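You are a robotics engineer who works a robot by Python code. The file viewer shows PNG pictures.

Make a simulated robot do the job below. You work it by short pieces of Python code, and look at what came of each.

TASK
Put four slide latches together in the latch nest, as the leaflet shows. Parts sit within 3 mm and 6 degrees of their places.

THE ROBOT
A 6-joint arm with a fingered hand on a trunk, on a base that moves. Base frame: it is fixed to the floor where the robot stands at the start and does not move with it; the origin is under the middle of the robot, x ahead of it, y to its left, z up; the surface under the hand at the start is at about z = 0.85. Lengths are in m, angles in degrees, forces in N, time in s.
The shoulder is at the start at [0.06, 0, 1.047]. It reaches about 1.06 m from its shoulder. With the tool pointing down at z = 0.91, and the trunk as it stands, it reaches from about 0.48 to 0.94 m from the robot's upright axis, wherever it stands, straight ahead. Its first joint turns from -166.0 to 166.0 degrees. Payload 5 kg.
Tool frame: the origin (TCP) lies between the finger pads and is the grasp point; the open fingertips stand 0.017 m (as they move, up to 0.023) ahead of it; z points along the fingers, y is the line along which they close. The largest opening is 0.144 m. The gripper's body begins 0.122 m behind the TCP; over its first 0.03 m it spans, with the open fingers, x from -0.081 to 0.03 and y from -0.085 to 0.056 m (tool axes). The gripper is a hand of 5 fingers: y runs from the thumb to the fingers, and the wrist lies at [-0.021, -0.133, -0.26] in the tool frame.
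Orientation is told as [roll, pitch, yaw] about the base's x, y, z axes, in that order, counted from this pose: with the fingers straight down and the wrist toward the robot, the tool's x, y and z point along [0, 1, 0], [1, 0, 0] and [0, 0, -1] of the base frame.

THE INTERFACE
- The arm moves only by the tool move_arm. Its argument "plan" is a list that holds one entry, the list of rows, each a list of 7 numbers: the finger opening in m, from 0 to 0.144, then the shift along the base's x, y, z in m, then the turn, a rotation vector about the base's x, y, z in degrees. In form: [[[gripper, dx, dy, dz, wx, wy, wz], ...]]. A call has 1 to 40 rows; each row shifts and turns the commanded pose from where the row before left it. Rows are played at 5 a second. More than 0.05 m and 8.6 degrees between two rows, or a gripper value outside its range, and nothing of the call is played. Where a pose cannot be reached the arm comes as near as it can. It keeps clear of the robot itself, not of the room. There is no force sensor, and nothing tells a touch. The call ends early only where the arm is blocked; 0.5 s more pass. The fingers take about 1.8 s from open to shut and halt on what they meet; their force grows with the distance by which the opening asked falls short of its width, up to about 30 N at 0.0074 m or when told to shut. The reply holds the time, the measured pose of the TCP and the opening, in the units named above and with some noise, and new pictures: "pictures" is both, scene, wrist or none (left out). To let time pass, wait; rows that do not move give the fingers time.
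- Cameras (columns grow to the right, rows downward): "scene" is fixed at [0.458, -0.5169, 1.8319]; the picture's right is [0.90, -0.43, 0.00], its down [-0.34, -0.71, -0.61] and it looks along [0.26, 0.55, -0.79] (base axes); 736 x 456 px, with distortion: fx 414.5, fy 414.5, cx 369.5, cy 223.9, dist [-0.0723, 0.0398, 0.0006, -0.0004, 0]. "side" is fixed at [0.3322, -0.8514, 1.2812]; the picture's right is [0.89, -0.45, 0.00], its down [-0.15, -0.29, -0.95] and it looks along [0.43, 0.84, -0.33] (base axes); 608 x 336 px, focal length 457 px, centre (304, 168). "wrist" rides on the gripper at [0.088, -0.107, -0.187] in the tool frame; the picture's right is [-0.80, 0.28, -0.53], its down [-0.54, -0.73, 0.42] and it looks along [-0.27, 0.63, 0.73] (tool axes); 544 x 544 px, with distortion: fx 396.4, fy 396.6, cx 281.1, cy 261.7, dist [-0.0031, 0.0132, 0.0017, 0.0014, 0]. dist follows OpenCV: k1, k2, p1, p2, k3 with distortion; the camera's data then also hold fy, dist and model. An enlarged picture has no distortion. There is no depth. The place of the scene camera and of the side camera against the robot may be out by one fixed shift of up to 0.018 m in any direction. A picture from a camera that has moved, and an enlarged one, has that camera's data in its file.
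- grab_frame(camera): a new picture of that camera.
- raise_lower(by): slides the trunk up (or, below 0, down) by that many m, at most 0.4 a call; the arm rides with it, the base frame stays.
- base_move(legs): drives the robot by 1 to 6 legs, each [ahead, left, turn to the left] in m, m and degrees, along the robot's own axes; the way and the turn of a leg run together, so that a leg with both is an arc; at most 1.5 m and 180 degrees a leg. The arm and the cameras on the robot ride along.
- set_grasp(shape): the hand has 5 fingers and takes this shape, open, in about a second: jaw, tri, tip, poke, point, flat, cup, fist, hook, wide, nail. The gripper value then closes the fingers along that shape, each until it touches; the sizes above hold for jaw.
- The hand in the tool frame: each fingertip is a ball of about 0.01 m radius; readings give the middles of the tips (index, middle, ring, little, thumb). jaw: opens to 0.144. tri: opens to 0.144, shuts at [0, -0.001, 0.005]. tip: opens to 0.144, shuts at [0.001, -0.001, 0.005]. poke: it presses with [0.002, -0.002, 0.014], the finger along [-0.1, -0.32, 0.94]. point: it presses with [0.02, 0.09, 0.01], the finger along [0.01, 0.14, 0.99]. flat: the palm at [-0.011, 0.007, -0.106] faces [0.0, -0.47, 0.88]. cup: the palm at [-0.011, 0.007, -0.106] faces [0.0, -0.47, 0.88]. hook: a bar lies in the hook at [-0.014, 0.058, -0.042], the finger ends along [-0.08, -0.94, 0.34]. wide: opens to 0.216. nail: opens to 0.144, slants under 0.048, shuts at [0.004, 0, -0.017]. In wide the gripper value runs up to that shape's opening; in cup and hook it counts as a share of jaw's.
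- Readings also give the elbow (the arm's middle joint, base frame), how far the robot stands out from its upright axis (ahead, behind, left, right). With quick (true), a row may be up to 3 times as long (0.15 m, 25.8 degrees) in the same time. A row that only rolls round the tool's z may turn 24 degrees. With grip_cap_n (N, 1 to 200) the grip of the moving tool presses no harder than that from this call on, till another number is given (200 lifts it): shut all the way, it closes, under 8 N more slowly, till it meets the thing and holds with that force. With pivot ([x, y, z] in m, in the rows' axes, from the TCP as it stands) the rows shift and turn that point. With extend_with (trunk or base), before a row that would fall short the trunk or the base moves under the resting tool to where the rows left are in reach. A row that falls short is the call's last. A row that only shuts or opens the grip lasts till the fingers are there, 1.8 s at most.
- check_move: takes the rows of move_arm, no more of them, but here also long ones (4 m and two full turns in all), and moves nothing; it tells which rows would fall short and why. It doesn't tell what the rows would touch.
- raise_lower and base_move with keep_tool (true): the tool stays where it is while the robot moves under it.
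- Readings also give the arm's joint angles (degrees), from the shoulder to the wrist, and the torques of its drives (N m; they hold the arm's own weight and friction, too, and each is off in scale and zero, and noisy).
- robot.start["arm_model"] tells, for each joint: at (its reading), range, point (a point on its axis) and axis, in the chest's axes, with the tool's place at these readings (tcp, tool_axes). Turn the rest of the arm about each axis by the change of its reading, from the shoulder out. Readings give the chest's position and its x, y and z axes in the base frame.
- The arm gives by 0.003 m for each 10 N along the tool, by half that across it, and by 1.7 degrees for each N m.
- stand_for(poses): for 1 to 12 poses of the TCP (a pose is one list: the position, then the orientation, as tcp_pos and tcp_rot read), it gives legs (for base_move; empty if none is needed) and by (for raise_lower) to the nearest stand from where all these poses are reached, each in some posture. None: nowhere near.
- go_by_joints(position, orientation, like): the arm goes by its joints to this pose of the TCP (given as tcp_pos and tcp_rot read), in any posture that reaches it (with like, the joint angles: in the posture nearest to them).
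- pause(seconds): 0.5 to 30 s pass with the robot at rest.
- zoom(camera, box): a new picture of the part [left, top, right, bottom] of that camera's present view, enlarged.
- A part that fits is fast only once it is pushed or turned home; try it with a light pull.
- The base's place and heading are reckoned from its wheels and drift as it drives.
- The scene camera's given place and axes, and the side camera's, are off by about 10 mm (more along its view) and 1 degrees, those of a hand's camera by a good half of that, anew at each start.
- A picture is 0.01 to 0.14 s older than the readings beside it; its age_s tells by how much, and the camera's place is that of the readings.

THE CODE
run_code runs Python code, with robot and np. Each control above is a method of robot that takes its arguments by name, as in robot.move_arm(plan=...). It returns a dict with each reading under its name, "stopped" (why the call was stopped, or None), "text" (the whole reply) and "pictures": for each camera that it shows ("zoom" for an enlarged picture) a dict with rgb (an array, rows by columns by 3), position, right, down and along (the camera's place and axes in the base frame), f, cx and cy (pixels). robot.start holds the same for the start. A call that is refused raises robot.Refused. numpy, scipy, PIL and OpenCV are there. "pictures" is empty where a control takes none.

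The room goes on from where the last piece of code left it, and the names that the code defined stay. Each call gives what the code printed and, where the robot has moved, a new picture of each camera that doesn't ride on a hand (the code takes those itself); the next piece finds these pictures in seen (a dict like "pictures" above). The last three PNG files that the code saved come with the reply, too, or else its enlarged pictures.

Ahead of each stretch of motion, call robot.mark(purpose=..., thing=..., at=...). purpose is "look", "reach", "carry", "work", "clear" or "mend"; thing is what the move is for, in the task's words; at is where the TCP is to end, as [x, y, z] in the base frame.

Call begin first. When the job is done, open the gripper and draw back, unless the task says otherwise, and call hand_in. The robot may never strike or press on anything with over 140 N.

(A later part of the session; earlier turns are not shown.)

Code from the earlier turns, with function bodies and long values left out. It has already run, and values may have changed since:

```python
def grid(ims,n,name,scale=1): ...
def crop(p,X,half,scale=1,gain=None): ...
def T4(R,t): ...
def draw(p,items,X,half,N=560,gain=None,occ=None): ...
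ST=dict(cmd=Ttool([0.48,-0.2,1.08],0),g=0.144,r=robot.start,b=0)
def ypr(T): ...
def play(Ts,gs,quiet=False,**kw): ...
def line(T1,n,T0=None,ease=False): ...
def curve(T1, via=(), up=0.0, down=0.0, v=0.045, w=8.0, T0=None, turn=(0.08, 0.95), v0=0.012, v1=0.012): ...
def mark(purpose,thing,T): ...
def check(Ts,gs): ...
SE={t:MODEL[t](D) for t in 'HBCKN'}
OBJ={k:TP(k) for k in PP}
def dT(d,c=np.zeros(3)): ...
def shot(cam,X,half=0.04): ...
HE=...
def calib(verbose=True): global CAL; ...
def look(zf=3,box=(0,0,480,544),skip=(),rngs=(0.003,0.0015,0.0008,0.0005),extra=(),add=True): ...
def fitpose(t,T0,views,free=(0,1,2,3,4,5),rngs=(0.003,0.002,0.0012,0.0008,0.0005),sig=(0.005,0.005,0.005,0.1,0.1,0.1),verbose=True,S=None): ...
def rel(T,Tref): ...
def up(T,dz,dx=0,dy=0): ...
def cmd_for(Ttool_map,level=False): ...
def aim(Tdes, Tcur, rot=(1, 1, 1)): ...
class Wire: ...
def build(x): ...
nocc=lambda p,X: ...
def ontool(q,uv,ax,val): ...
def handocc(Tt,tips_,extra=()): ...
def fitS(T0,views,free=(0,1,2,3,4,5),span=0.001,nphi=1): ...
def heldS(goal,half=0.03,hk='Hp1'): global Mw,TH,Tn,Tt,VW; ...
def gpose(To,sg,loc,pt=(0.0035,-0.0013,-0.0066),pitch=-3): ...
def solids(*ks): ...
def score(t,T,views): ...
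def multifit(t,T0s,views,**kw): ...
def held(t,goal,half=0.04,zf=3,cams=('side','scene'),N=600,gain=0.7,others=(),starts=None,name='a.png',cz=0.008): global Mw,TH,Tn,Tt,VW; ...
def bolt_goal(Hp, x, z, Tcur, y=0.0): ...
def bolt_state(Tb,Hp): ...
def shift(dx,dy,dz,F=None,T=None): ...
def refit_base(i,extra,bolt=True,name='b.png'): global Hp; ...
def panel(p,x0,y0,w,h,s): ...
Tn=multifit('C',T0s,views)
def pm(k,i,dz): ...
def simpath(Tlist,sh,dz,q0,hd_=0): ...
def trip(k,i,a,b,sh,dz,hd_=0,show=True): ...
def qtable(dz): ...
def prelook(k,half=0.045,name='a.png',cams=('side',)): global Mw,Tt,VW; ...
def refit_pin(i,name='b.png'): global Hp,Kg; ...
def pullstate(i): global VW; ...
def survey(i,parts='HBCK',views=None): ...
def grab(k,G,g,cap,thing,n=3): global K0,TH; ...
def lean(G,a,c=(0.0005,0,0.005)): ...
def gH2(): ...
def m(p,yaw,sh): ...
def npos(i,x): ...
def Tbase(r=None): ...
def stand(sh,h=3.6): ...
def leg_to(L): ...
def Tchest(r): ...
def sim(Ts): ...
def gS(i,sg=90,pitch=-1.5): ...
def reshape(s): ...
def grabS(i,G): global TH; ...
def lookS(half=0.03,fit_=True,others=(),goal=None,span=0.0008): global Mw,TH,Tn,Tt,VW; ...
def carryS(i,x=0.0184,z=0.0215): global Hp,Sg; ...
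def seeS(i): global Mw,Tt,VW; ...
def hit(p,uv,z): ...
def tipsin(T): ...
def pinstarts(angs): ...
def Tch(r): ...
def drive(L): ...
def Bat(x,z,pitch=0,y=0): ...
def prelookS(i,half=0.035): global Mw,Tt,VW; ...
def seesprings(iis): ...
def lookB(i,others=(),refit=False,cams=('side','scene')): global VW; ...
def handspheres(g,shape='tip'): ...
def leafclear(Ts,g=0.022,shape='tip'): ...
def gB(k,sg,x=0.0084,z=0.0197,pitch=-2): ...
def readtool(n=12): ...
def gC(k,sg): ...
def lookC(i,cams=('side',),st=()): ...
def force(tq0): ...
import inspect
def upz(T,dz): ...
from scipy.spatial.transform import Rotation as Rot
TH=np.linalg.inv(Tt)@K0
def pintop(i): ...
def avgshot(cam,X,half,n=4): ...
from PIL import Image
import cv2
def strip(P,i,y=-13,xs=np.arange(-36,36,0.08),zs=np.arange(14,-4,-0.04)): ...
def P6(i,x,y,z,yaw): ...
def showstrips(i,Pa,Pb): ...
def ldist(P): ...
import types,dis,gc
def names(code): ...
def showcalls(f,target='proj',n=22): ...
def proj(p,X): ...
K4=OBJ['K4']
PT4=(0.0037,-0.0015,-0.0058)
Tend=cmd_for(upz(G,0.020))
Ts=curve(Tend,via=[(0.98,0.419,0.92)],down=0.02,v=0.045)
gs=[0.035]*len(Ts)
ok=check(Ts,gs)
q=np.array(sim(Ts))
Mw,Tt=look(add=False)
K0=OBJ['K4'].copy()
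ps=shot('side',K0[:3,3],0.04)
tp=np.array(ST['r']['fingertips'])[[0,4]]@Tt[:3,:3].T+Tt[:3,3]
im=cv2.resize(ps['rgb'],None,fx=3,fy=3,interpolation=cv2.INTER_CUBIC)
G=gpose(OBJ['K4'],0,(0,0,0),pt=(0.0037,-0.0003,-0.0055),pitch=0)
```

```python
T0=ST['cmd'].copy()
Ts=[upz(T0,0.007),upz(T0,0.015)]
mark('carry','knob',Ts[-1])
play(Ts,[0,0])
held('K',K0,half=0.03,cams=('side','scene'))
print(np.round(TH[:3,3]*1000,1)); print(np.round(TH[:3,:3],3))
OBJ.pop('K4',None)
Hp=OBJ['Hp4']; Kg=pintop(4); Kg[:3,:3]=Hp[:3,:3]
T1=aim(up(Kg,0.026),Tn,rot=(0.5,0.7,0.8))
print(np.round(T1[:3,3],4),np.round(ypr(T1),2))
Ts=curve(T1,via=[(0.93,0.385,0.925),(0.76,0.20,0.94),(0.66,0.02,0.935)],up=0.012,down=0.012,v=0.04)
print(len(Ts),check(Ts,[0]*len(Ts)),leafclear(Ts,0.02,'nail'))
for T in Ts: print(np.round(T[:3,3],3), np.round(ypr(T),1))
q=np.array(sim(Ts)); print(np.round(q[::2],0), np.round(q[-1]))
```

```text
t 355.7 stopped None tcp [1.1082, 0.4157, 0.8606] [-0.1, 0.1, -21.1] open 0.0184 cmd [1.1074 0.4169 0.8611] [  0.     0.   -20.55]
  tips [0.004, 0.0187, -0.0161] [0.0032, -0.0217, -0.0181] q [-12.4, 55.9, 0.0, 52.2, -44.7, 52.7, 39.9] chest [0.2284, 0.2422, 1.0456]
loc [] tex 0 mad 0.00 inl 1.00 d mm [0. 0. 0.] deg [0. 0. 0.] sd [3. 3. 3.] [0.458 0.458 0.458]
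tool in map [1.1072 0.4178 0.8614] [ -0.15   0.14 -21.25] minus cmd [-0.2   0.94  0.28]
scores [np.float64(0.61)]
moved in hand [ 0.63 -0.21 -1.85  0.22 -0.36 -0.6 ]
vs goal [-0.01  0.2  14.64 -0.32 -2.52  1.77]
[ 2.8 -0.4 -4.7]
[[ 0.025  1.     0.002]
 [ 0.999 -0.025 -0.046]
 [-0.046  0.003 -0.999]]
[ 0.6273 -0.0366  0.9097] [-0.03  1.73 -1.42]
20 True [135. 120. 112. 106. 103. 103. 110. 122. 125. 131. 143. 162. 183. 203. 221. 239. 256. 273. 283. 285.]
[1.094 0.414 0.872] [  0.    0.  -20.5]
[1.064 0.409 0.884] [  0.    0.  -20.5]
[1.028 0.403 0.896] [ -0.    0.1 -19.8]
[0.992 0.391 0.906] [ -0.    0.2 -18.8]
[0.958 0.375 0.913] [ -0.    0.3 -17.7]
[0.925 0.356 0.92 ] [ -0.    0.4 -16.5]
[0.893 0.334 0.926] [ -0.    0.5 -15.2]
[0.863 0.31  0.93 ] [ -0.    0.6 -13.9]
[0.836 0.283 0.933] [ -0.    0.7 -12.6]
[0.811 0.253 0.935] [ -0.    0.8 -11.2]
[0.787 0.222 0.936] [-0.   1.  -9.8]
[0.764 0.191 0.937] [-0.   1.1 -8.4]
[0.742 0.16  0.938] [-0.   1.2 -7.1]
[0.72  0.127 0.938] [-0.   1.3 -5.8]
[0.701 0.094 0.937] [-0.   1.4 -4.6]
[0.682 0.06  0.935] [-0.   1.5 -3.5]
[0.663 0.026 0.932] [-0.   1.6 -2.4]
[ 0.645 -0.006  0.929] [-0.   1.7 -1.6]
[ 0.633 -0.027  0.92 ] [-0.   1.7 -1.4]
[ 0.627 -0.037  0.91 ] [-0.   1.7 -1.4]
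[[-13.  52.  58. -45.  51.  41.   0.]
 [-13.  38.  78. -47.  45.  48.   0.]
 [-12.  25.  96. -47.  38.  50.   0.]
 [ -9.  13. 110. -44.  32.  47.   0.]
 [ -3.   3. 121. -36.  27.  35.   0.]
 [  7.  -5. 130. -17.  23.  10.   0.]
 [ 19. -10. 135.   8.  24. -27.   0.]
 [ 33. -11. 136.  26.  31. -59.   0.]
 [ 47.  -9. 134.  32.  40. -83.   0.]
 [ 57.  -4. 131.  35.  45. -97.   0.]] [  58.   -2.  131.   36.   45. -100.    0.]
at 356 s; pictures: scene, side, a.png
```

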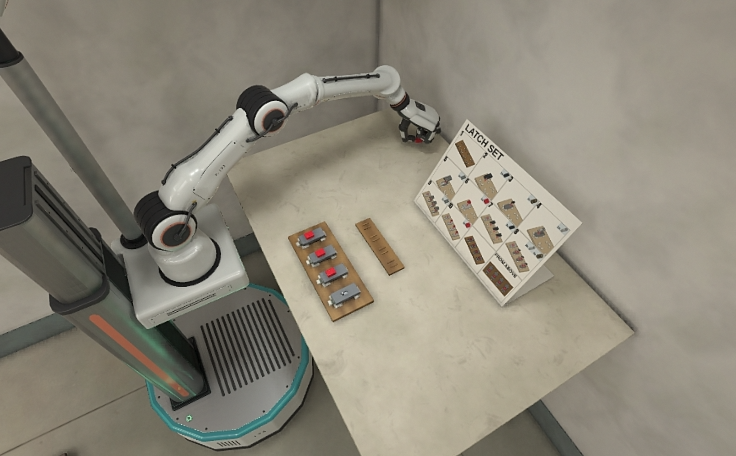

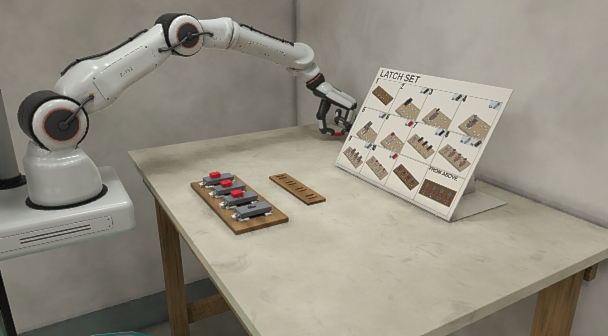

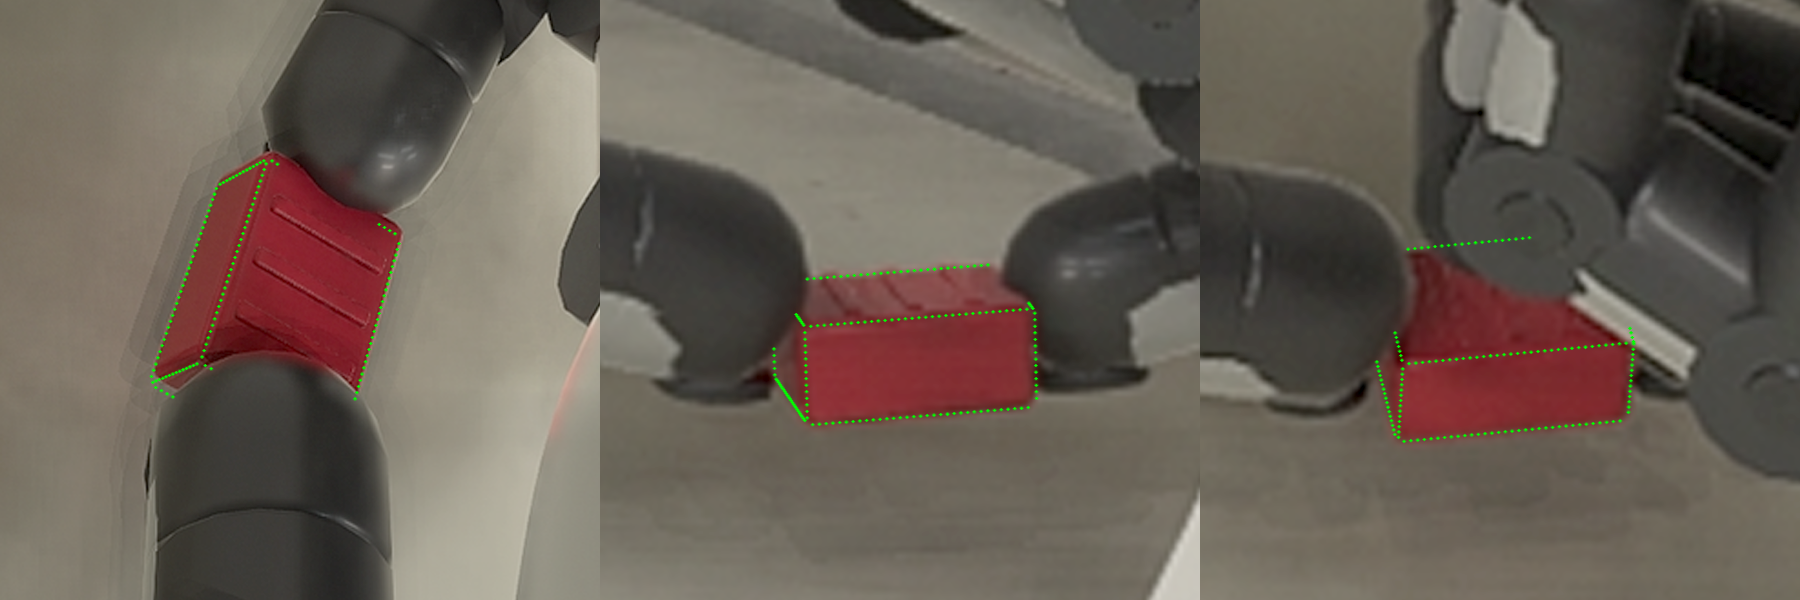

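```python
T1=aim(up(Kg,0.026),Tn,rot=(0.5,0.7,1.0))
print(np.round(T1[:3,3],4),np.round(ypr(T1),2))
Ts=curve(T1,via=[(0.93,0.385,0.925),(0.76,0.20,0.94),(0.66,0.02,0.935)],up=0.012,down=0.012,v=0.04)
ok=check(Ts,[0]*len(Ts)); q=np.array(sim(Ts)); print(len(Ts),ok,leafclear(Ts,0.02,'nail').min(),np.round(q.max(0)))
assert ok and abs(ypr(T1)[2]-3)<3
mark('carry','knob',T1)
play(Ts,[0]*len(Ts))
held('K',Kg,half=0.025,zf=4,cams=('side','scene'),N=600,starts=[(0,0,0,0,0,0),(-0.001,0,0.0012,0,0,0),(0,0,0.001,0,0.03,-0.03)])
print(np.round(TH[:3,3]*1000,1))
VW=[Mw,shot('side',OBJ['Hp4'][:3,3]+[0,0,0.012],0.05)]
refit_pin(4)
```

```text
[ 0.6275 -0.0366  0.9097] [0.04 1.73 3.37]
20 True 102.0 [ 59.  52. 135.  35.  51.  49.   0.]
t 360.2 stopped None tcp [0.6266, -0.0396, 0.9083] [0.6, 1.4, 2.9] open 0.0183 cmd [ 0.6275 -0.0366  0.9097] [0.04 1.73 3.37]
  tips [0.004, 0.0187, -0.0161] [0.0034, -0.0217, -0.0181] q [59.1, -0.2, 0.0, 129.2, 35.7, 48.9, -105.7] chest [0.2247, 0.2409, 1.0466]
loc ['N', 'R', 'Bp4', 'Cp4', 'Cp2', 'Bp2', 'Kp2', 'Cp3', 'Bp3', 'Kp3'] tex 22 mad 0.79 inl 0.83 d mm [-0.69 -2.05  1.14] deg [ 0.07 -0.04 -0.  ] sd [0.02 0.02 0.04] [0.012 0.011 0.005]
tool in map [ 0.6238 -0.0374  0.9092] [0.66 1.41 2.84] minus cmd [-3.75 -0.77 -0.52]
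scores [np.float64(0.62), np.float64(0.62), np.float64(0.61), np.float64(0.61)]
moved in hand [ 0.09  0.51  1.36 -1.19 -1.16  0.04]
vs goal [-3.65 -1.02 26.6  -0.66 -2.43  0.18]
[ 3.4 -0.4 -6. ]
fit C 443 0.56 0.97 sd [0.03 0.02 0.02 0.02]
cover [-0.39  0.46  8.53  0.    0.    0.55]
scores [np.float64(0.57), np.float64(0.57), np.float64(0.57), np.float64(0.57), np.float64(0.57), np.float64(0.4), np.float64(0.37), np.float64(0.34)]
bolt [-16.06   0.56   2.86   0.     0.     0.62]
pin [-7.53  0.65 25.35] knob vs pin [-3.77 -0.74 26.6  -0.66 -2.43 -0.03]
at 360 s; pictures: scene, side, a.png, b.png
```

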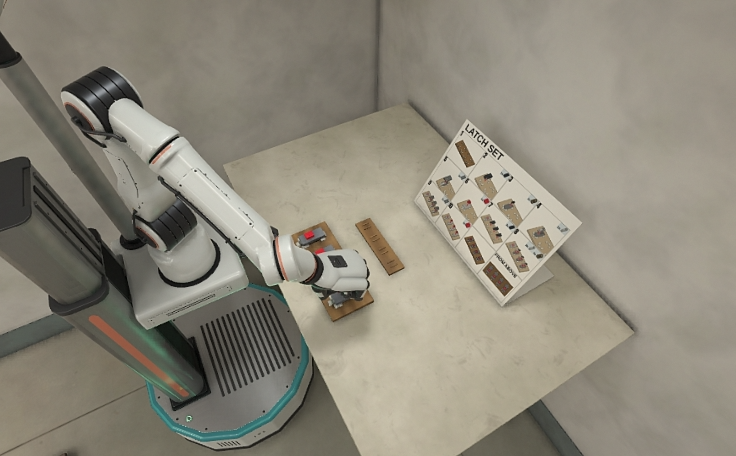

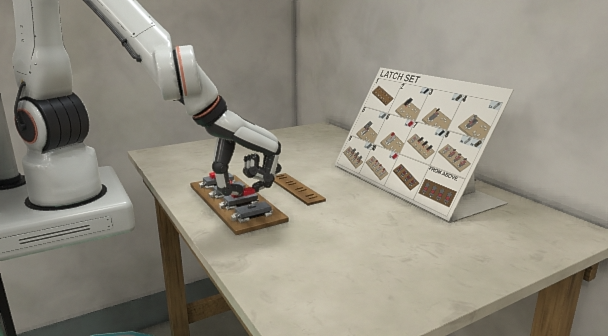

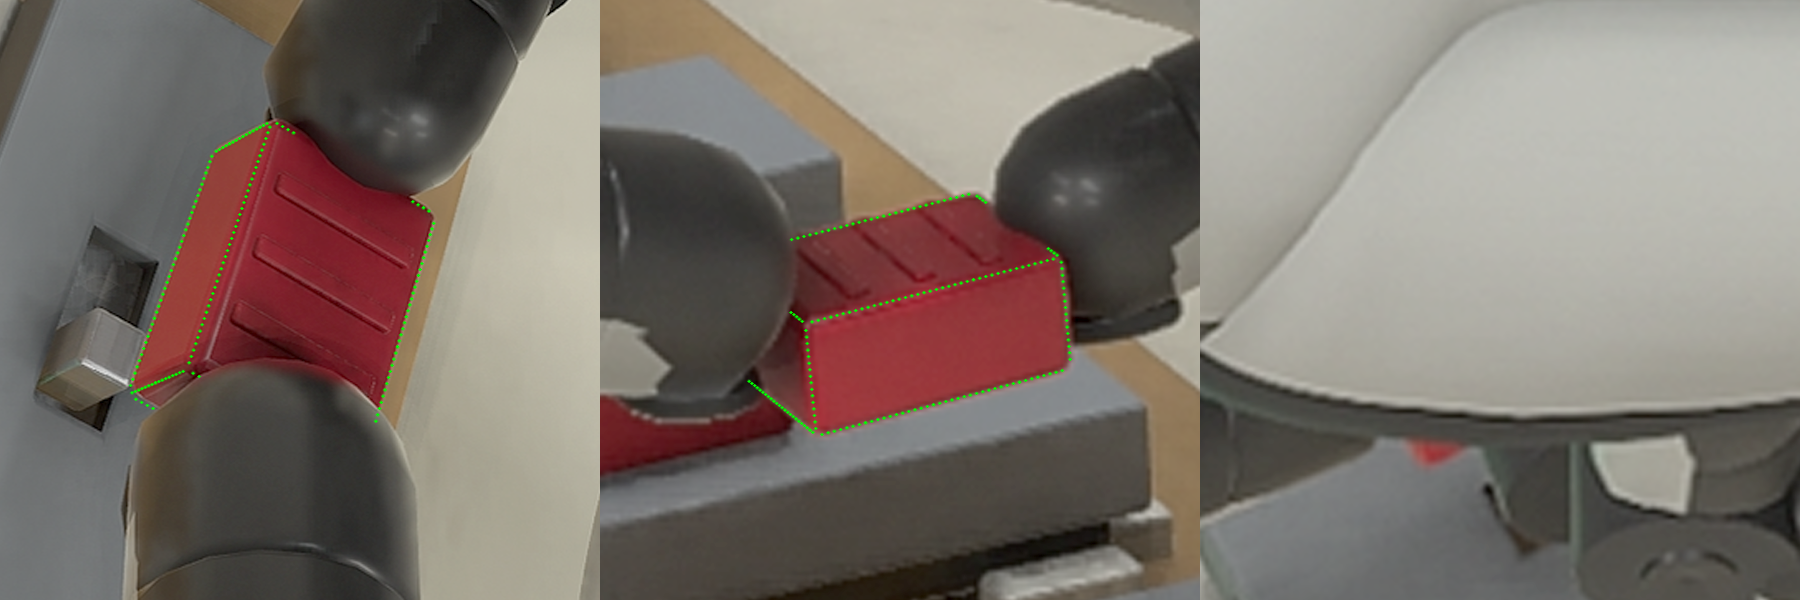

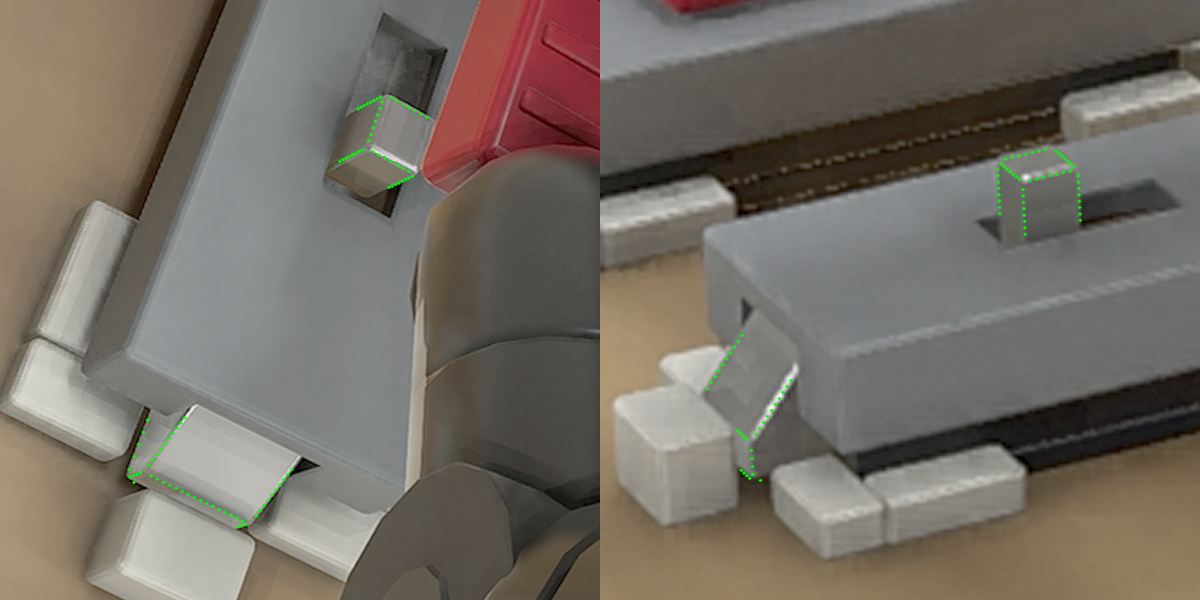

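```python
T1=aim(up(Kg,0.0025),Tn,rot=(0.6,0.8,0.5))
T1[0,3]-=0.0006; T1[1,3]-=0.0003
print(np.round((T1[:3,3]-ST['cmd'][:3,3])*1000,2),np.round(ypr(T1),2))
mark('carry','knob',T1)
Ts=line(T1,3,ease=True); play(Ts,[0]*3)
held('K',Kg,half=0.025,zf=4,cams=('side',),N=600)
print(np.round(TH[:3,3]*1000,1)); tq0=np.array(ST['r']['joint torques'])
```

```text
[  2.9    0.75 -24.12] [0.4  3.68 3.4 ]
t 361.9 stopped None tcp [0.6298, -0.0383, 0.8847] [0.7, 3.4, 3.0] open 0.0177 cmd [ 0.6304 -0.0359  0.8856] [0.4  3.68 3.4 ]
  tips [0.0034, 0.0185, -0.0153] [0.0045, -0.0207, -0.0177] q [57.5, 2.7, 0.0, 129.4, 36.5, 45.2, -104.6] chest [0.2248, 0.241, 1.0466]
loc ['N', 'R', 'Hp4', 'Bp4', 'Cp4', 'Cp2', 'Bp2', 'Kp2', 'Cp3', 'Bp3', 'Kp3'] tex 25 mad 0.77 inl 0.88 d mm [-0.69 -1.55  0.04] deg [0.07 0.08 0.12] sd [0.02 0.01 0.03] [0.013 0.011 0.005]
tool in map [ 0.6268 -0.0358  0.8847] [0.63 3.37 2.85] minus cmd [-3.57  0.08 -0.85]
scores [np.float64(0.52)]
moved in hand [-0.15  1.51  0.52  6.97  0.36 -2.52]
vs goal [-0.53  2.15  2.65  6.34 -0.14 -2.54]
[ 4.9 -0.6 -6.5]
at 362 s; pictures: scene, side, a.png
```

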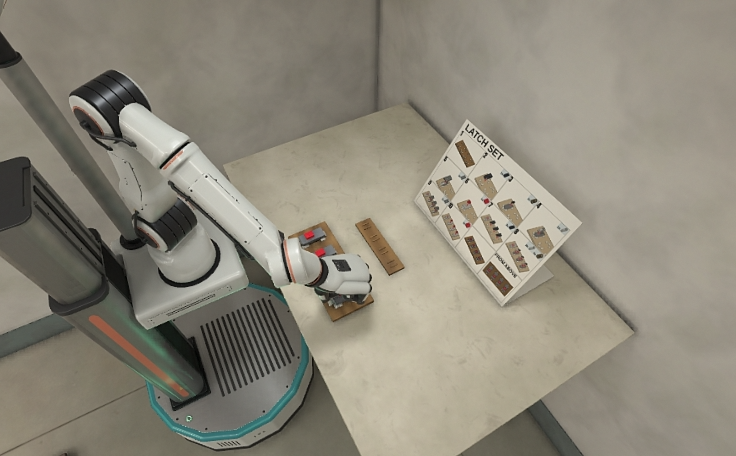

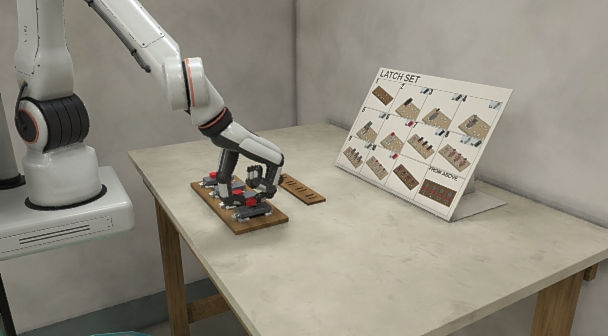

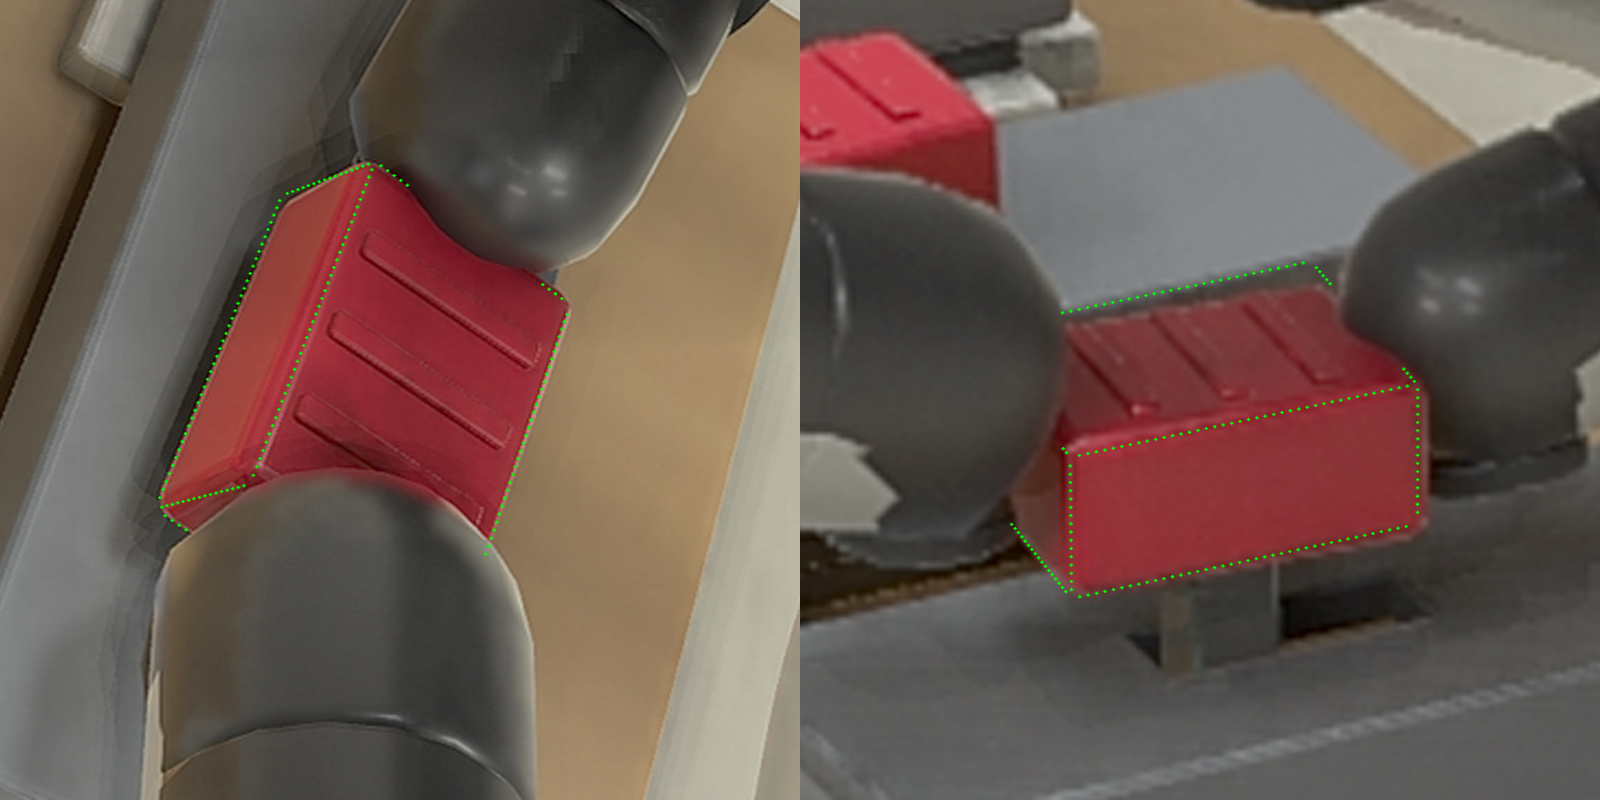

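```python
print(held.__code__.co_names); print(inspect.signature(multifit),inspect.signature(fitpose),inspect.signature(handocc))
def redview(p):
    q={k:v for k,v in p.items() if not k.startswith('_')}
    a=p['rgb'].astype(np.float32); r=(a[...,0]-1.0*a[...,1])/(a[...,0]+a[...,1]+20)
    s=np.clip((r-0.17)/0.2,0,1)*150+40
    g=cv2.cvtColor(p['rgb'],cv2.COLOR_RGB2GRAY).astype(np.float32)
    out=s+ (s>150)*0.0*g
    q['rgb']=np.clip(np.dstack([out]*3),0,255).astype(np.uint8); return q
Ps=shot('side',Kg[:3,3]+[0,0,0.006],0.025)
Image.fromarray(np.hstack([crop(redview(Mw),Kg[:3,3]+[0,0,0.006],0.025)['rgb'] if False else cv2.resize(redview(Ps)['rgb'],None,fx=2,fy=2)])).save('c.png')
print(' | '.join(f"{y.opname.replace('LOAD_','L').replace('STORE_','S')} {y.argrepr}" for y in dis.get_instructions(held)))
```

```text
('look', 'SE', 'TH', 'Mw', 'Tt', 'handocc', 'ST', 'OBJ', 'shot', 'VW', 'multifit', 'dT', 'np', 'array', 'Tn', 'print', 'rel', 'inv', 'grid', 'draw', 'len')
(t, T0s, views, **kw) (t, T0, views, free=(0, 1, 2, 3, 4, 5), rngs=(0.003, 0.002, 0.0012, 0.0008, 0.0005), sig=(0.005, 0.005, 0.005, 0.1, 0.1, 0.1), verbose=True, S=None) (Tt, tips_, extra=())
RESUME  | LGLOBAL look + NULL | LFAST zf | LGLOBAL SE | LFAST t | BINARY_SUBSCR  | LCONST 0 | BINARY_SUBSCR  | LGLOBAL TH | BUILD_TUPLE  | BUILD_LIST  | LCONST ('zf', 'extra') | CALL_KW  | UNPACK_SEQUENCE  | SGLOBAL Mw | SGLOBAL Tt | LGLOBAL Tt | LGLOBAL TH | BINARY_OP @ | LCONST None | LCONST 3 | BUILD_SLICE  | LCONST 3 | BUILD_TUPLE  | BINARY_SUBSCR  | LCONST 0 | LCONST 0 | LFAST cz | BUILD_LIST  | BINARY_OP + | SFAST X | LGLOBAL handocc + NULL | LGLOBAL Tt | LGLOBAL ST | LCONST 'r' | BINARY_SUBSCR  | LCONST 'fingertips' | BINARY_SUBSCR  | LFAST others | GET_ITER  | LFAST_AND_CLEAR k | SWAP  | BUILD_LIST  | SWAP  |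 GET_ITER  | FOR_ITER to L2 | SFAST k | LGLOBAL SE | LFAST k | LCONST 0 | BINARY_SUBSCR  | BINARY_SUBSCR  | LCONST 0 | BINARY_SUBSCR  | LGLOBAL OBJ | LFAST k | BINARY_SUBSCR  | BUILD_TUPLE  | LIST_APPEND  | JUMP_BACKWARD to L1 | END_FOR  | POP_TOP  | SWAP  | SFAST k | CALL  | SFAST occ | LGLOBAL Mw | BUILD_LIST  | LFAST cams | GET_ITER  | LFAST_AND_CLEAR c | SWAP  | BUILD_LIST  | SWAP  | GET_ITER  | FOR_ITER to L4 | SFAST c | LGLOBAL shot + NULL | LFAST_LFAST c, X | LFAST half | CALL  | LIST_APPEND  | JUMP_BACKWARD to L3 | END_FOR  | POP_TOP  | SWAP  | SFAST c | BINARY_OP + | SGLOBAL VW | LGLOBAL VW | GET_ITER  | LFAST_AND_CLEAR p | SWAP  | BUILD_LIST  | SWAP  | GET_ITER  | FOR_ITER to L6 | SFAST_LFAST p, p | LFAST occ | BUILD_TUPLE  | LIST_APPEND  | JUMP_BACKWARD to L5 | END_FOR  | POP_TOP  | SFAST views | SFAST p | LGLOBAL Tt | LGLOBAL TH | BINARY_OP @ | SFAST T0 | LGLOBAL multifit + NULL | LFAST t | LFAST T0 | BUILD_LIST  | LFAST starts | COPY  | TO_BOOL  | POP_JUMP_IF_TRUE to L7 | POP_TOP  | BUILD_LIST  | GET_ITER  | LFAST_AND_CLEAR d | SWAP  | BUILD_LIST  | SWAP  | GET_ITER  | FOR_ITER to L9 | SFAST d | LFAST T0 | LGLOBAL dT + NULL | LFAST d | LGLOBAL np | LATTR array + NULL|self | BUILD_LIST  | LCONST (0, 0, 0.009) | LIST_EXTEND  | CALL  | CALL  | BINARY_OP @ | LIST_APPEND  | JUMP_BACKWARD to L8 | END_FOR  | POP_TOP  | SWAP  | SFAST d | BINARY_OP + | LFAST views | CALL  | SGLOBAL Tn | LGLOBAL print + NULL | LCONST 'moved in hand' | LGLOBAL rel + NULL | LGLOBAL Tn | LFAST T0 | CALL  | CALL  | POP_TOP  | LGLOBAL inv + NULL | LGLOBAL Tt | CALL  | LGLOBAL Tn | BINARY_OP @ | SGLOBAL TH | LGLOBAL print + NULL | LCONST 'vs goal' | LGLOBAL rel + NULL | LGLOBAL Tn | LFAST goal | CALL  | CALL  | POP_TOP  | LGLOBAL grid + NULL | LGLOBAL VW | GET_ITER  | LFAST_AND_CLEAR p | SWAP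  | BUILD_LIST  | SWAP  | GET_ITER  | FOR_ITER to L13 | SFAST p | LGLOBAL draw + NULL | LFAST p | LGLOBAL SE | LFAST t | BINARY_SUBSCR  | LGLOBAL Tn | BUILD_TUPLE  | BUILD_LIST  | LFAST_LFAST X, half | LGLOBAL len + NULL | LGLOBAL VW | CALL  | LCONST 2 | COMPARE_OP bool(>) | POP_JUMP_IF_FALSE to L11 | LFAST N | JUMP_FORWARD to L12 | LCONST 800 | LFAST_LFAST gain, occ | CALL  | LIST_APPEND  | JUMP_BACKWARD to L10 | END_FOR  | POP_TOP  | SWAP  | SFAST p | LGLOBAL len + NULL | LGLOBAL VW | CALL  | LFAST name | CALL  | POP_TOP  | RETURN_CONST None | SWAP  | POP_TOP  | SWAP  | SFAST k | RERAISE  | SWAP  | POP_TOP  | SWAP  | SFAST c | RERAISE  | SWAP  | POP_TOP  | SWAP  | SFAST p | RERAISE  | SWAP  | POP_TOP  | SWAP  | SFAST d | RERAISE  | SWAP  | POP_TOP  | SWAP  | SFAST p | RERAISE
at 362 s; pictures: c.png
```

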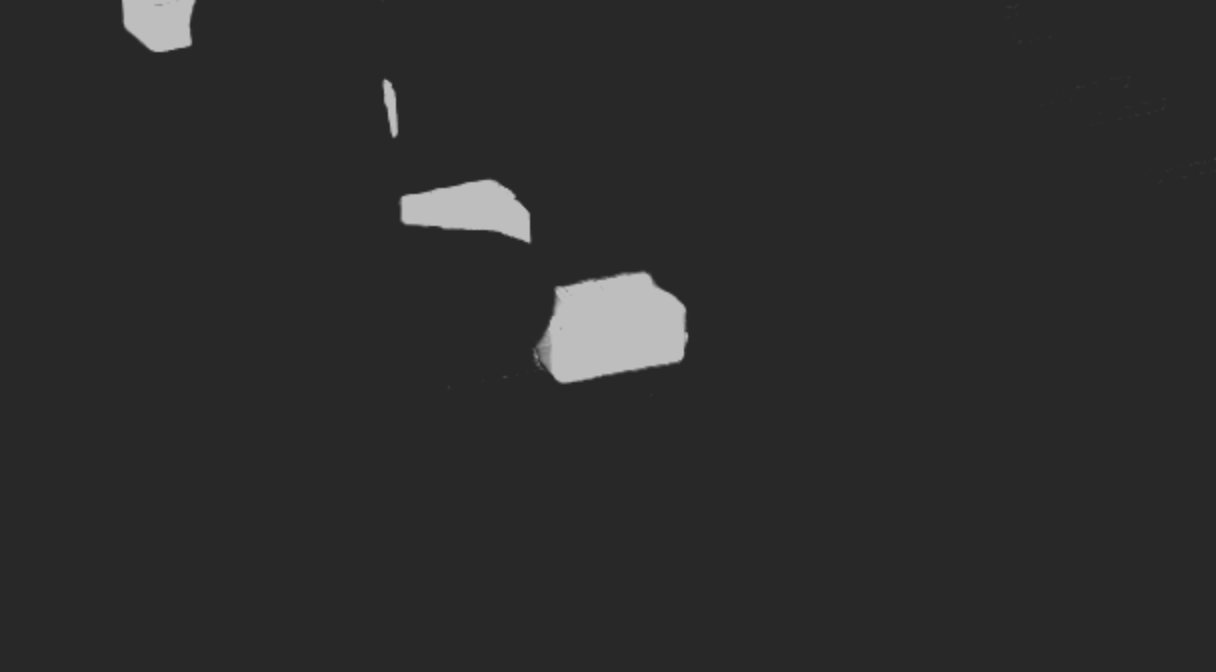

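```python
def redview(p):
    q={k:v for k,v in p.items() if not k.startswith('_')}
    a=p['rgb'].astype(np.float32); r=(a[...,0]-a[...,1])/(a[...,0]+a[...,1]+20)
    w=np.clip((r-0.15)/0.2,0,1)[...,None]
    q['rgb']=np.clip(w*a+(1-w)*np.array([120,120,120.]),0,255).astype(np.uint8); return q
def heldK(TH0,cams=('side',),half=0.025,relook=True):
    global Mw,Tt,TH,Tn,VW
    if relook: Mw,Tt=look(zf=4,extra=[(SE['K'][0],TH0)],add=False)
    T0_=Tt@TH0; X=T0_[:3,3]+[0,0,0.006]
    occ=handocc(Tt,ST['r']['fingertips'])
    VW=[Mw]+[shot(c,X,half) for c in cams]
    res=[]
    for vs in ([redview(p) for p in VW],):
        Tn=multifit('K',[T0_]+[T0_@dT(d,np.array([0,0,0.009])) for d in [(0,0,0,0.04,0,0),(0,0,0,-0.04,0,0),(0,0,0,0,0,0.04),(0,0,0,0,0,-0.04)]],[(p,occ) for p in vs],rngs=(0.0015,0.001,0.0007,0.0005))
    print('moved in hand',rel(Tn,T0_)); print('vs goal',rel(Tn,Kg)); TH=np.linalg.inv(Tt)@Tn; print('TH',np.round(TH[:3,3]*1000,1))
    grid([draw(p,[(SE['K'],Tn)],X,half,800,0.7,occ) for p in VW],len(VW),'a.png')
TH_prev=TH@np.linalg.inv(T4(Rot.from_rotvec([6.97,0.36,-2.52],degrees=True).as_matrix(),np.array([-0.15,1.51,0.52])/1000))
print(np.round(TH_prev[:3,3]*1000,1))
heldK(TH_prev)
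```

```text
[ 3.4 -0.4 -6. ]
loc ['N', 'R', 'Hp4', 'Bp4', 'Cp4', 'Cp2', 'Bp2', 'Kp2', 'Cp3', 'Bp3', 'Kp3'] tex 21 mad 0.77 inl 0.88 d mm [-0.69 -1.54  0.04] deg [0.06 0.07 0.12] sd [0.02 0.01 0.03] [0.013 0.011 0.005]
tool in map [ 0.6268 -0.0358  0.8847] [0.63 3.37 2.85] minus cmd [-3.57  0.08 -0.85]
scores [np.float64(0.59), np.float64(0.58), np.float64(0.58), np.float64(0.57), np.float64(0.56)]
moved in hand [ 0.33  0.71 -0.24  1.5   1.87 -3.01]
vs goal [-0.05  1.34  1.91  0.88  1.21 -3.07]
TH [ 4.1 -0.1 -5.8]
at 362 s; pictures: a.png
```

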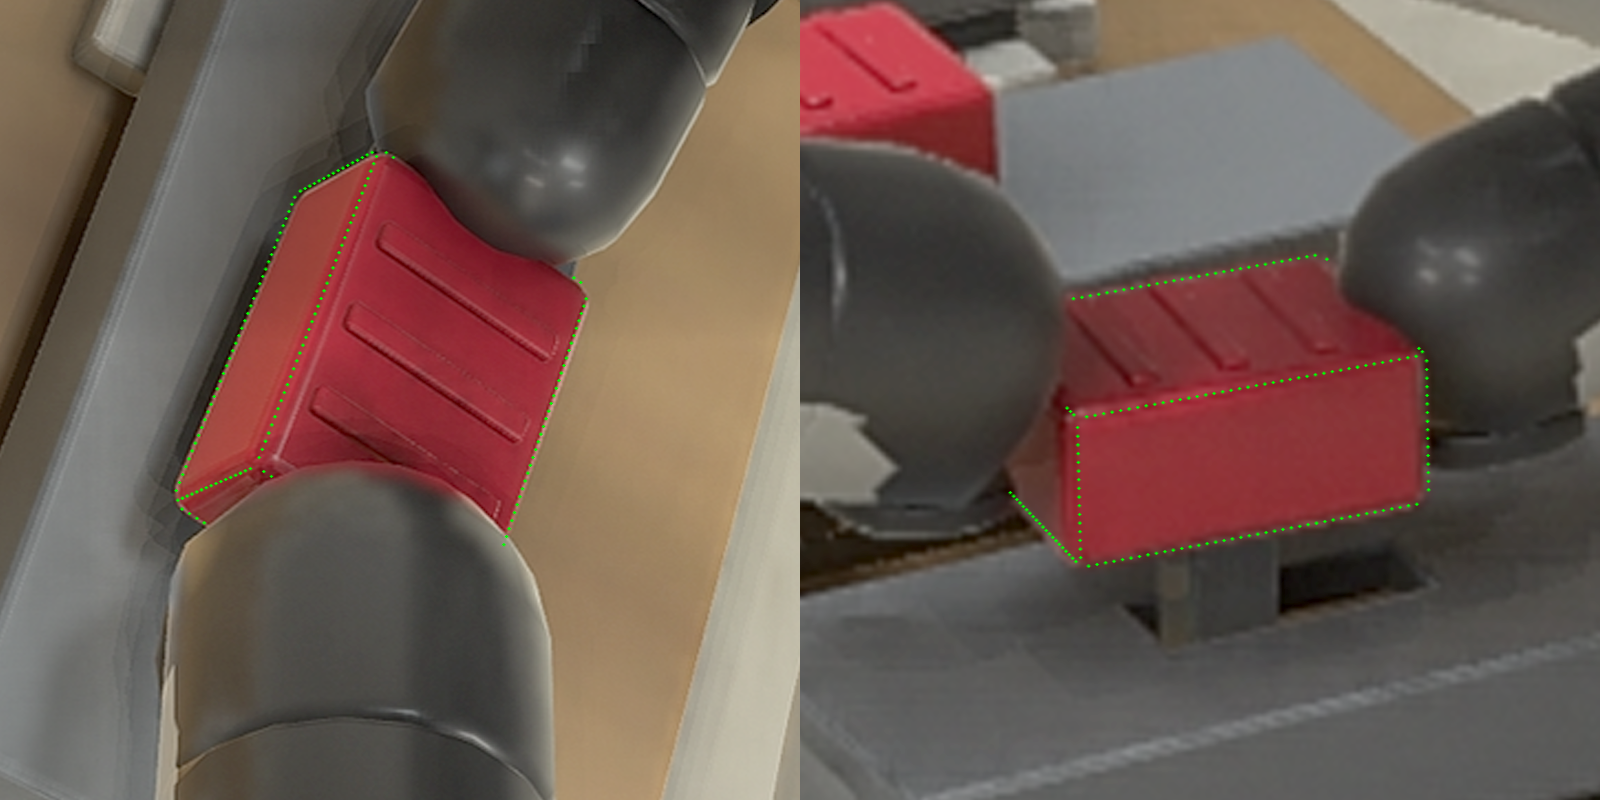

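```python
T1=aim(Kg@T4(np.eye(3),[0,0.00035,0.0011]),Tn,rot=(0.3,0.3,0.85))
print(np.round((T1[:3,3]-ST['cmd'][:3,3])*1000,2),np.round(ypr(T1),2))
mark('carry','knob',T1)
play([T1],[0])
heldK(TH); force(tq0)
```

```text
[ 0.35 -1.   -0.79] [0.13 3.32 6.01]
t 362.6 stopped None tcp [0.6319, -0.0389, 0.8847] [0.3, 3.1, 5.7] open 0.0179 cmd [ 0.6308 -0.0369  0.8848] [0.13 3.32 6.01]
  tips [0.0034, 0.0185, -0.0153] [0.0045, -0.0207, -0.0177] q [57.8, 3.6, 0.0, 128.4, 36.1, 47.1, -108.0] chest [0.2248, 0.2409, 1.0466]
loc ['N', 'R', 'Bp4', 'Cp4', 'Cp2', 'Bp2', 'Kp2', 'Cp3', 'Bp3', 'Kp3'] tex 25 mad 0.76 inl 0.88 d mm [-0.07 -2.22 -0.41] deg [ 0.01  0.05 -0.03] sd [0.02 0.01 0.03] [0.013 0.011 0.005]
tool in map [ 0.628  -0.0371  0.8845] [0.34 3.1  5.62] minus cmd [-2.76 -0.23 -0.25]
scores [np.float64(0.58), np.float64(0.58), np.float64(0.58), np.float64(0.57), np.float64(0.56)]
moved in hand [ 0.12  0.03 -0.1  -0.23 -0.43 -1.05]
vs goal [ 0.89  0.    1.59  0.36  0.52 -1.35]
TH [ 4.1  0.1 -5.7]
dtq [ 0.28  0.66  0.07 -0.09  0.24  0.07] force on hand [-0.1  0.4  1.2] z only 0.9
at 363 s; pictures: scene, side, a.png
```

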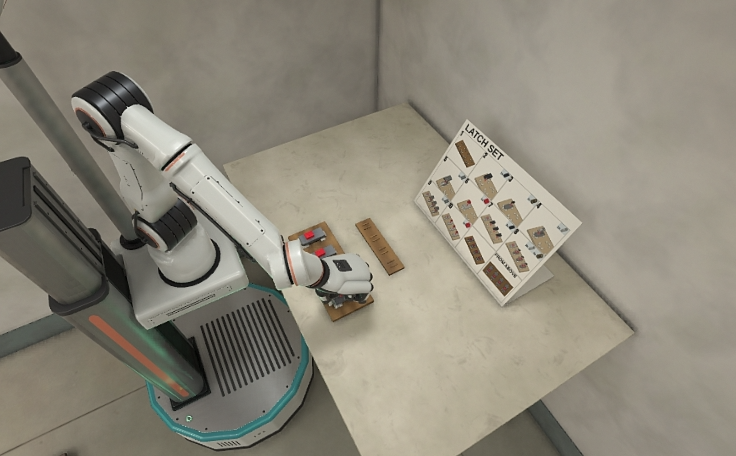

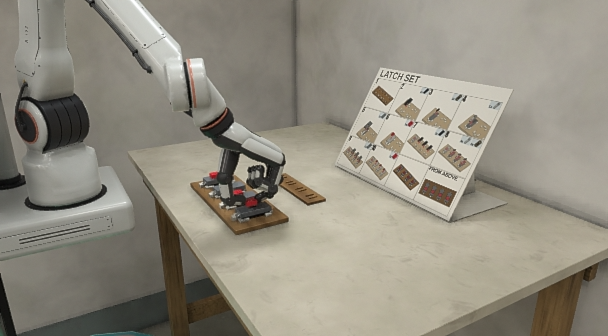

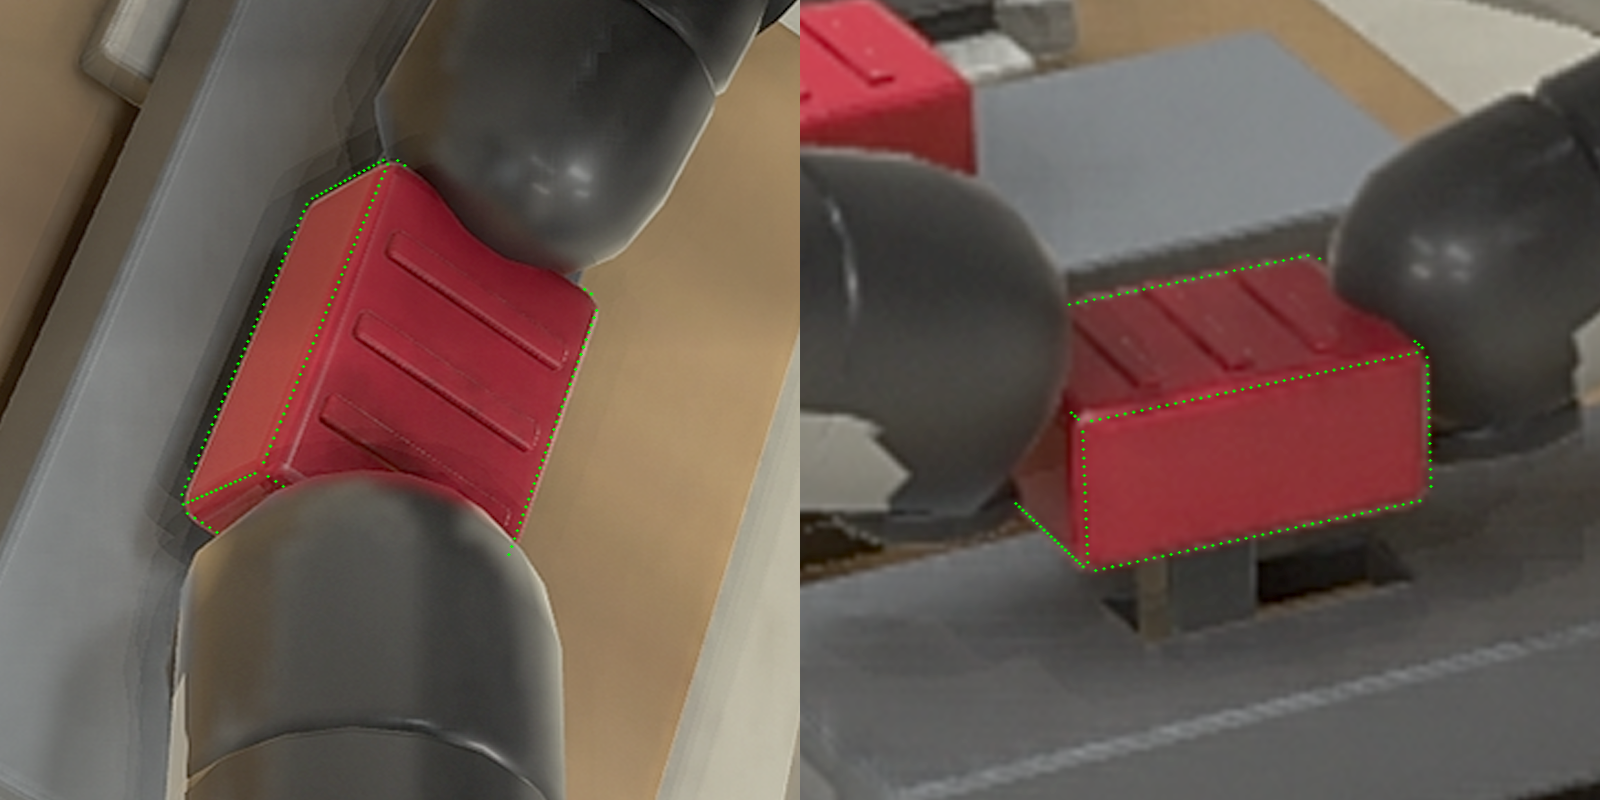

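```python
T1=aim(Kg@T4(np.eye(3),[0.00035,0.0,0.0009]),Tn,rot=(0.0,0.0,0.6))
print(np.round((T1[:3,3]-ST['cmd'][:3,3])*1000,2),np.round(ypr(T1),2))
T2=upz(T1,-0.0018)
mark('work','knob',T2)
play([T1,T2],[0,0])
heldK(TH); force(tq0)
```

```text
[-0.48 -0.04 -0.69] [0.13 3.32 6.82]
t 363.4 stopped None tcp [0.6307, -0.0388, 0.8821] [0.3, 3.0, 6.6] open 0.018 cmd [ 0.6303 -0.0369  0.8823] [0.13 3.32 6.82]
  tips [0.0034, 0.0185, -0.0153] [0.0059, -0.0225, -0.0171] q [58.0, 4.1, 0.0, 128.2, 36.1, 47.6, -109.2] chest [0.2248, 0.2409, 1.0466]
loc ['N', 'R', 'Bp4', 'Cp4', 'Cp2', 'Bp2', 'Kp2', 'Cp3', 'Bp3', 'Kp3'] tex 15 mad 0.74 inl 0.88 d mm [-0.95 -1.68 -0.19] deg [-0.02  0.11 -0.02] sd [0.02 0.01 0.04] [0.014 0.012 0.005]
tool in map [ 0.6273 -0.0375  0.8824] [0.39 3.15 6.51] minus cmd [-2.97 -0.62  0.16]
scores [np.float64(0.54), np.float64(0.53), np.float64(0.53), np.float64(0.52), np.float64(0.51)]
moved in hand [ 0.02 -0.02  0.07  1.17  1.52 -0.2 ]
vs goal [ 0.13 -0.39 -0.42  1.56  2.09 -0.65]
TH [ 4.1  0.1 -5.8]
dtq [0.6  0.22 0.11 0.08 0.12 0.  ] force on hand [0.9 0.4 0.1] z only 0.4
at 363 s; pictures: scene, side, a.png
```

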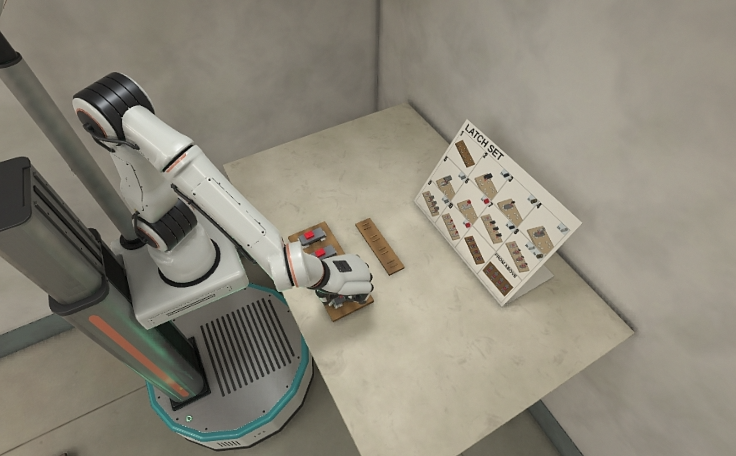

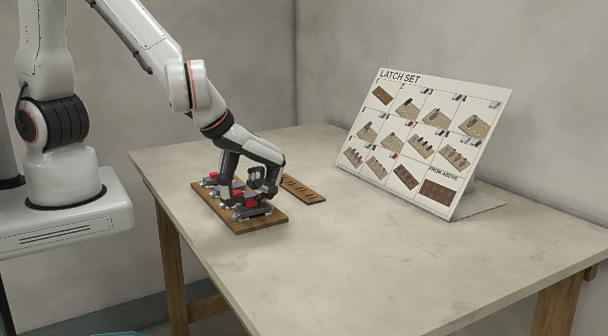

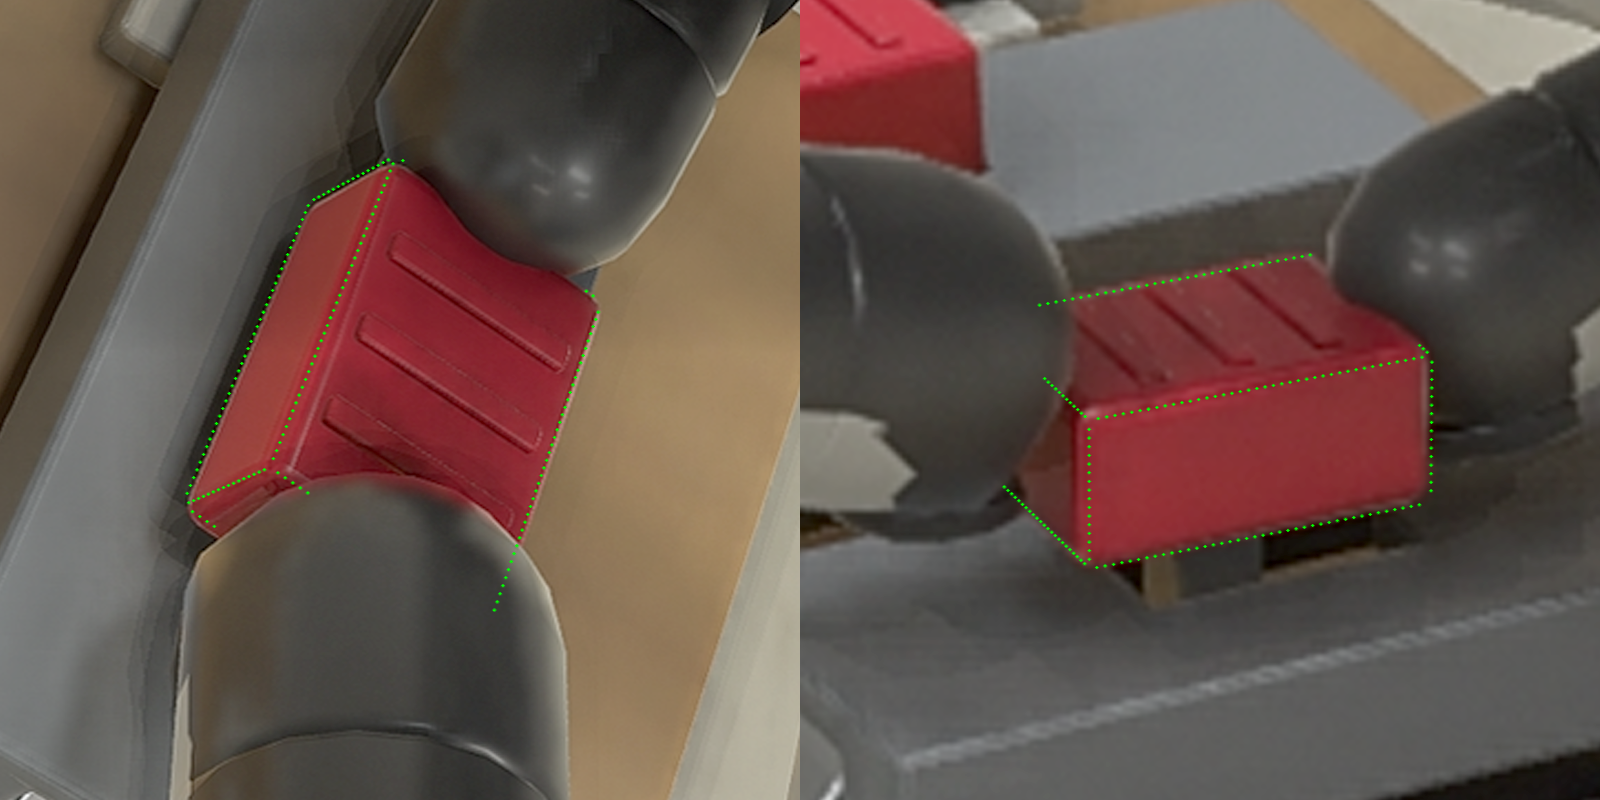

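```python
tq0=np.array(ST['r']['joint torques'])
T0=ST['cmd'].copy(); T0[1,3]+=0.0002
play([upz(T0,-0.001),upz(T0,-0.0025)],[0,0])
heldK(TH); force(tq0)
```

```text
t 364.0 stopped None tcp [0.631, -0.0391, 0.8802] [0.3, 3.0, 6.6] open 0.0175 cmd [ 0.6303 -0.0367  0.8798] [0.13 3.32 6.82]
  tips [0.0042, 0.0174, -0.0144] [0.0038, -0.0221, -0.0189] q [58.0, 4.4, 0.0, 128.4, 36.6, 47.3, -109.5] chest [0.2248, 0.2409, 1.0466]
loc ['N', 'R', 'Bp4', 'Cp4', 'Cp2', 'Bp2', 'Kp2', 'Cp3', 'Bp3', 'Kp3'] tex 24 mad 0.81 inl 0.85 d mm [-0.12 -1.68 -1.06] deg [0.13 0.06 0.01] sd [0.02 0.01 0.04] [0.013 0.011 0.005]
tool in map [ 0.6273 -0.0369  0.8796] [0.42 3.14 6.48] minus cmd [-2.94 -0.22 -0.15]
scores [np.float64(0.59), np.float64(0.59), np.float64(0.59), np.float64(0.59), np.float64(0.58)]
moved in hand [-0.16 -0.48 -0.17 -0.98 -2.74  2.96]
vs goal [ 0.04 -0.27 -3.41  0.72 -0.74  2.2 ]
TH [ 3.6 -0.1 -5.6]
dtq [ 0.14 -0.18  0.21 -0.07 -0.01 -0.03] force on hand [ 0.9 -0.3 -0.6] z only 0.0
at 364 s; pictures: scene, side, a.png
```

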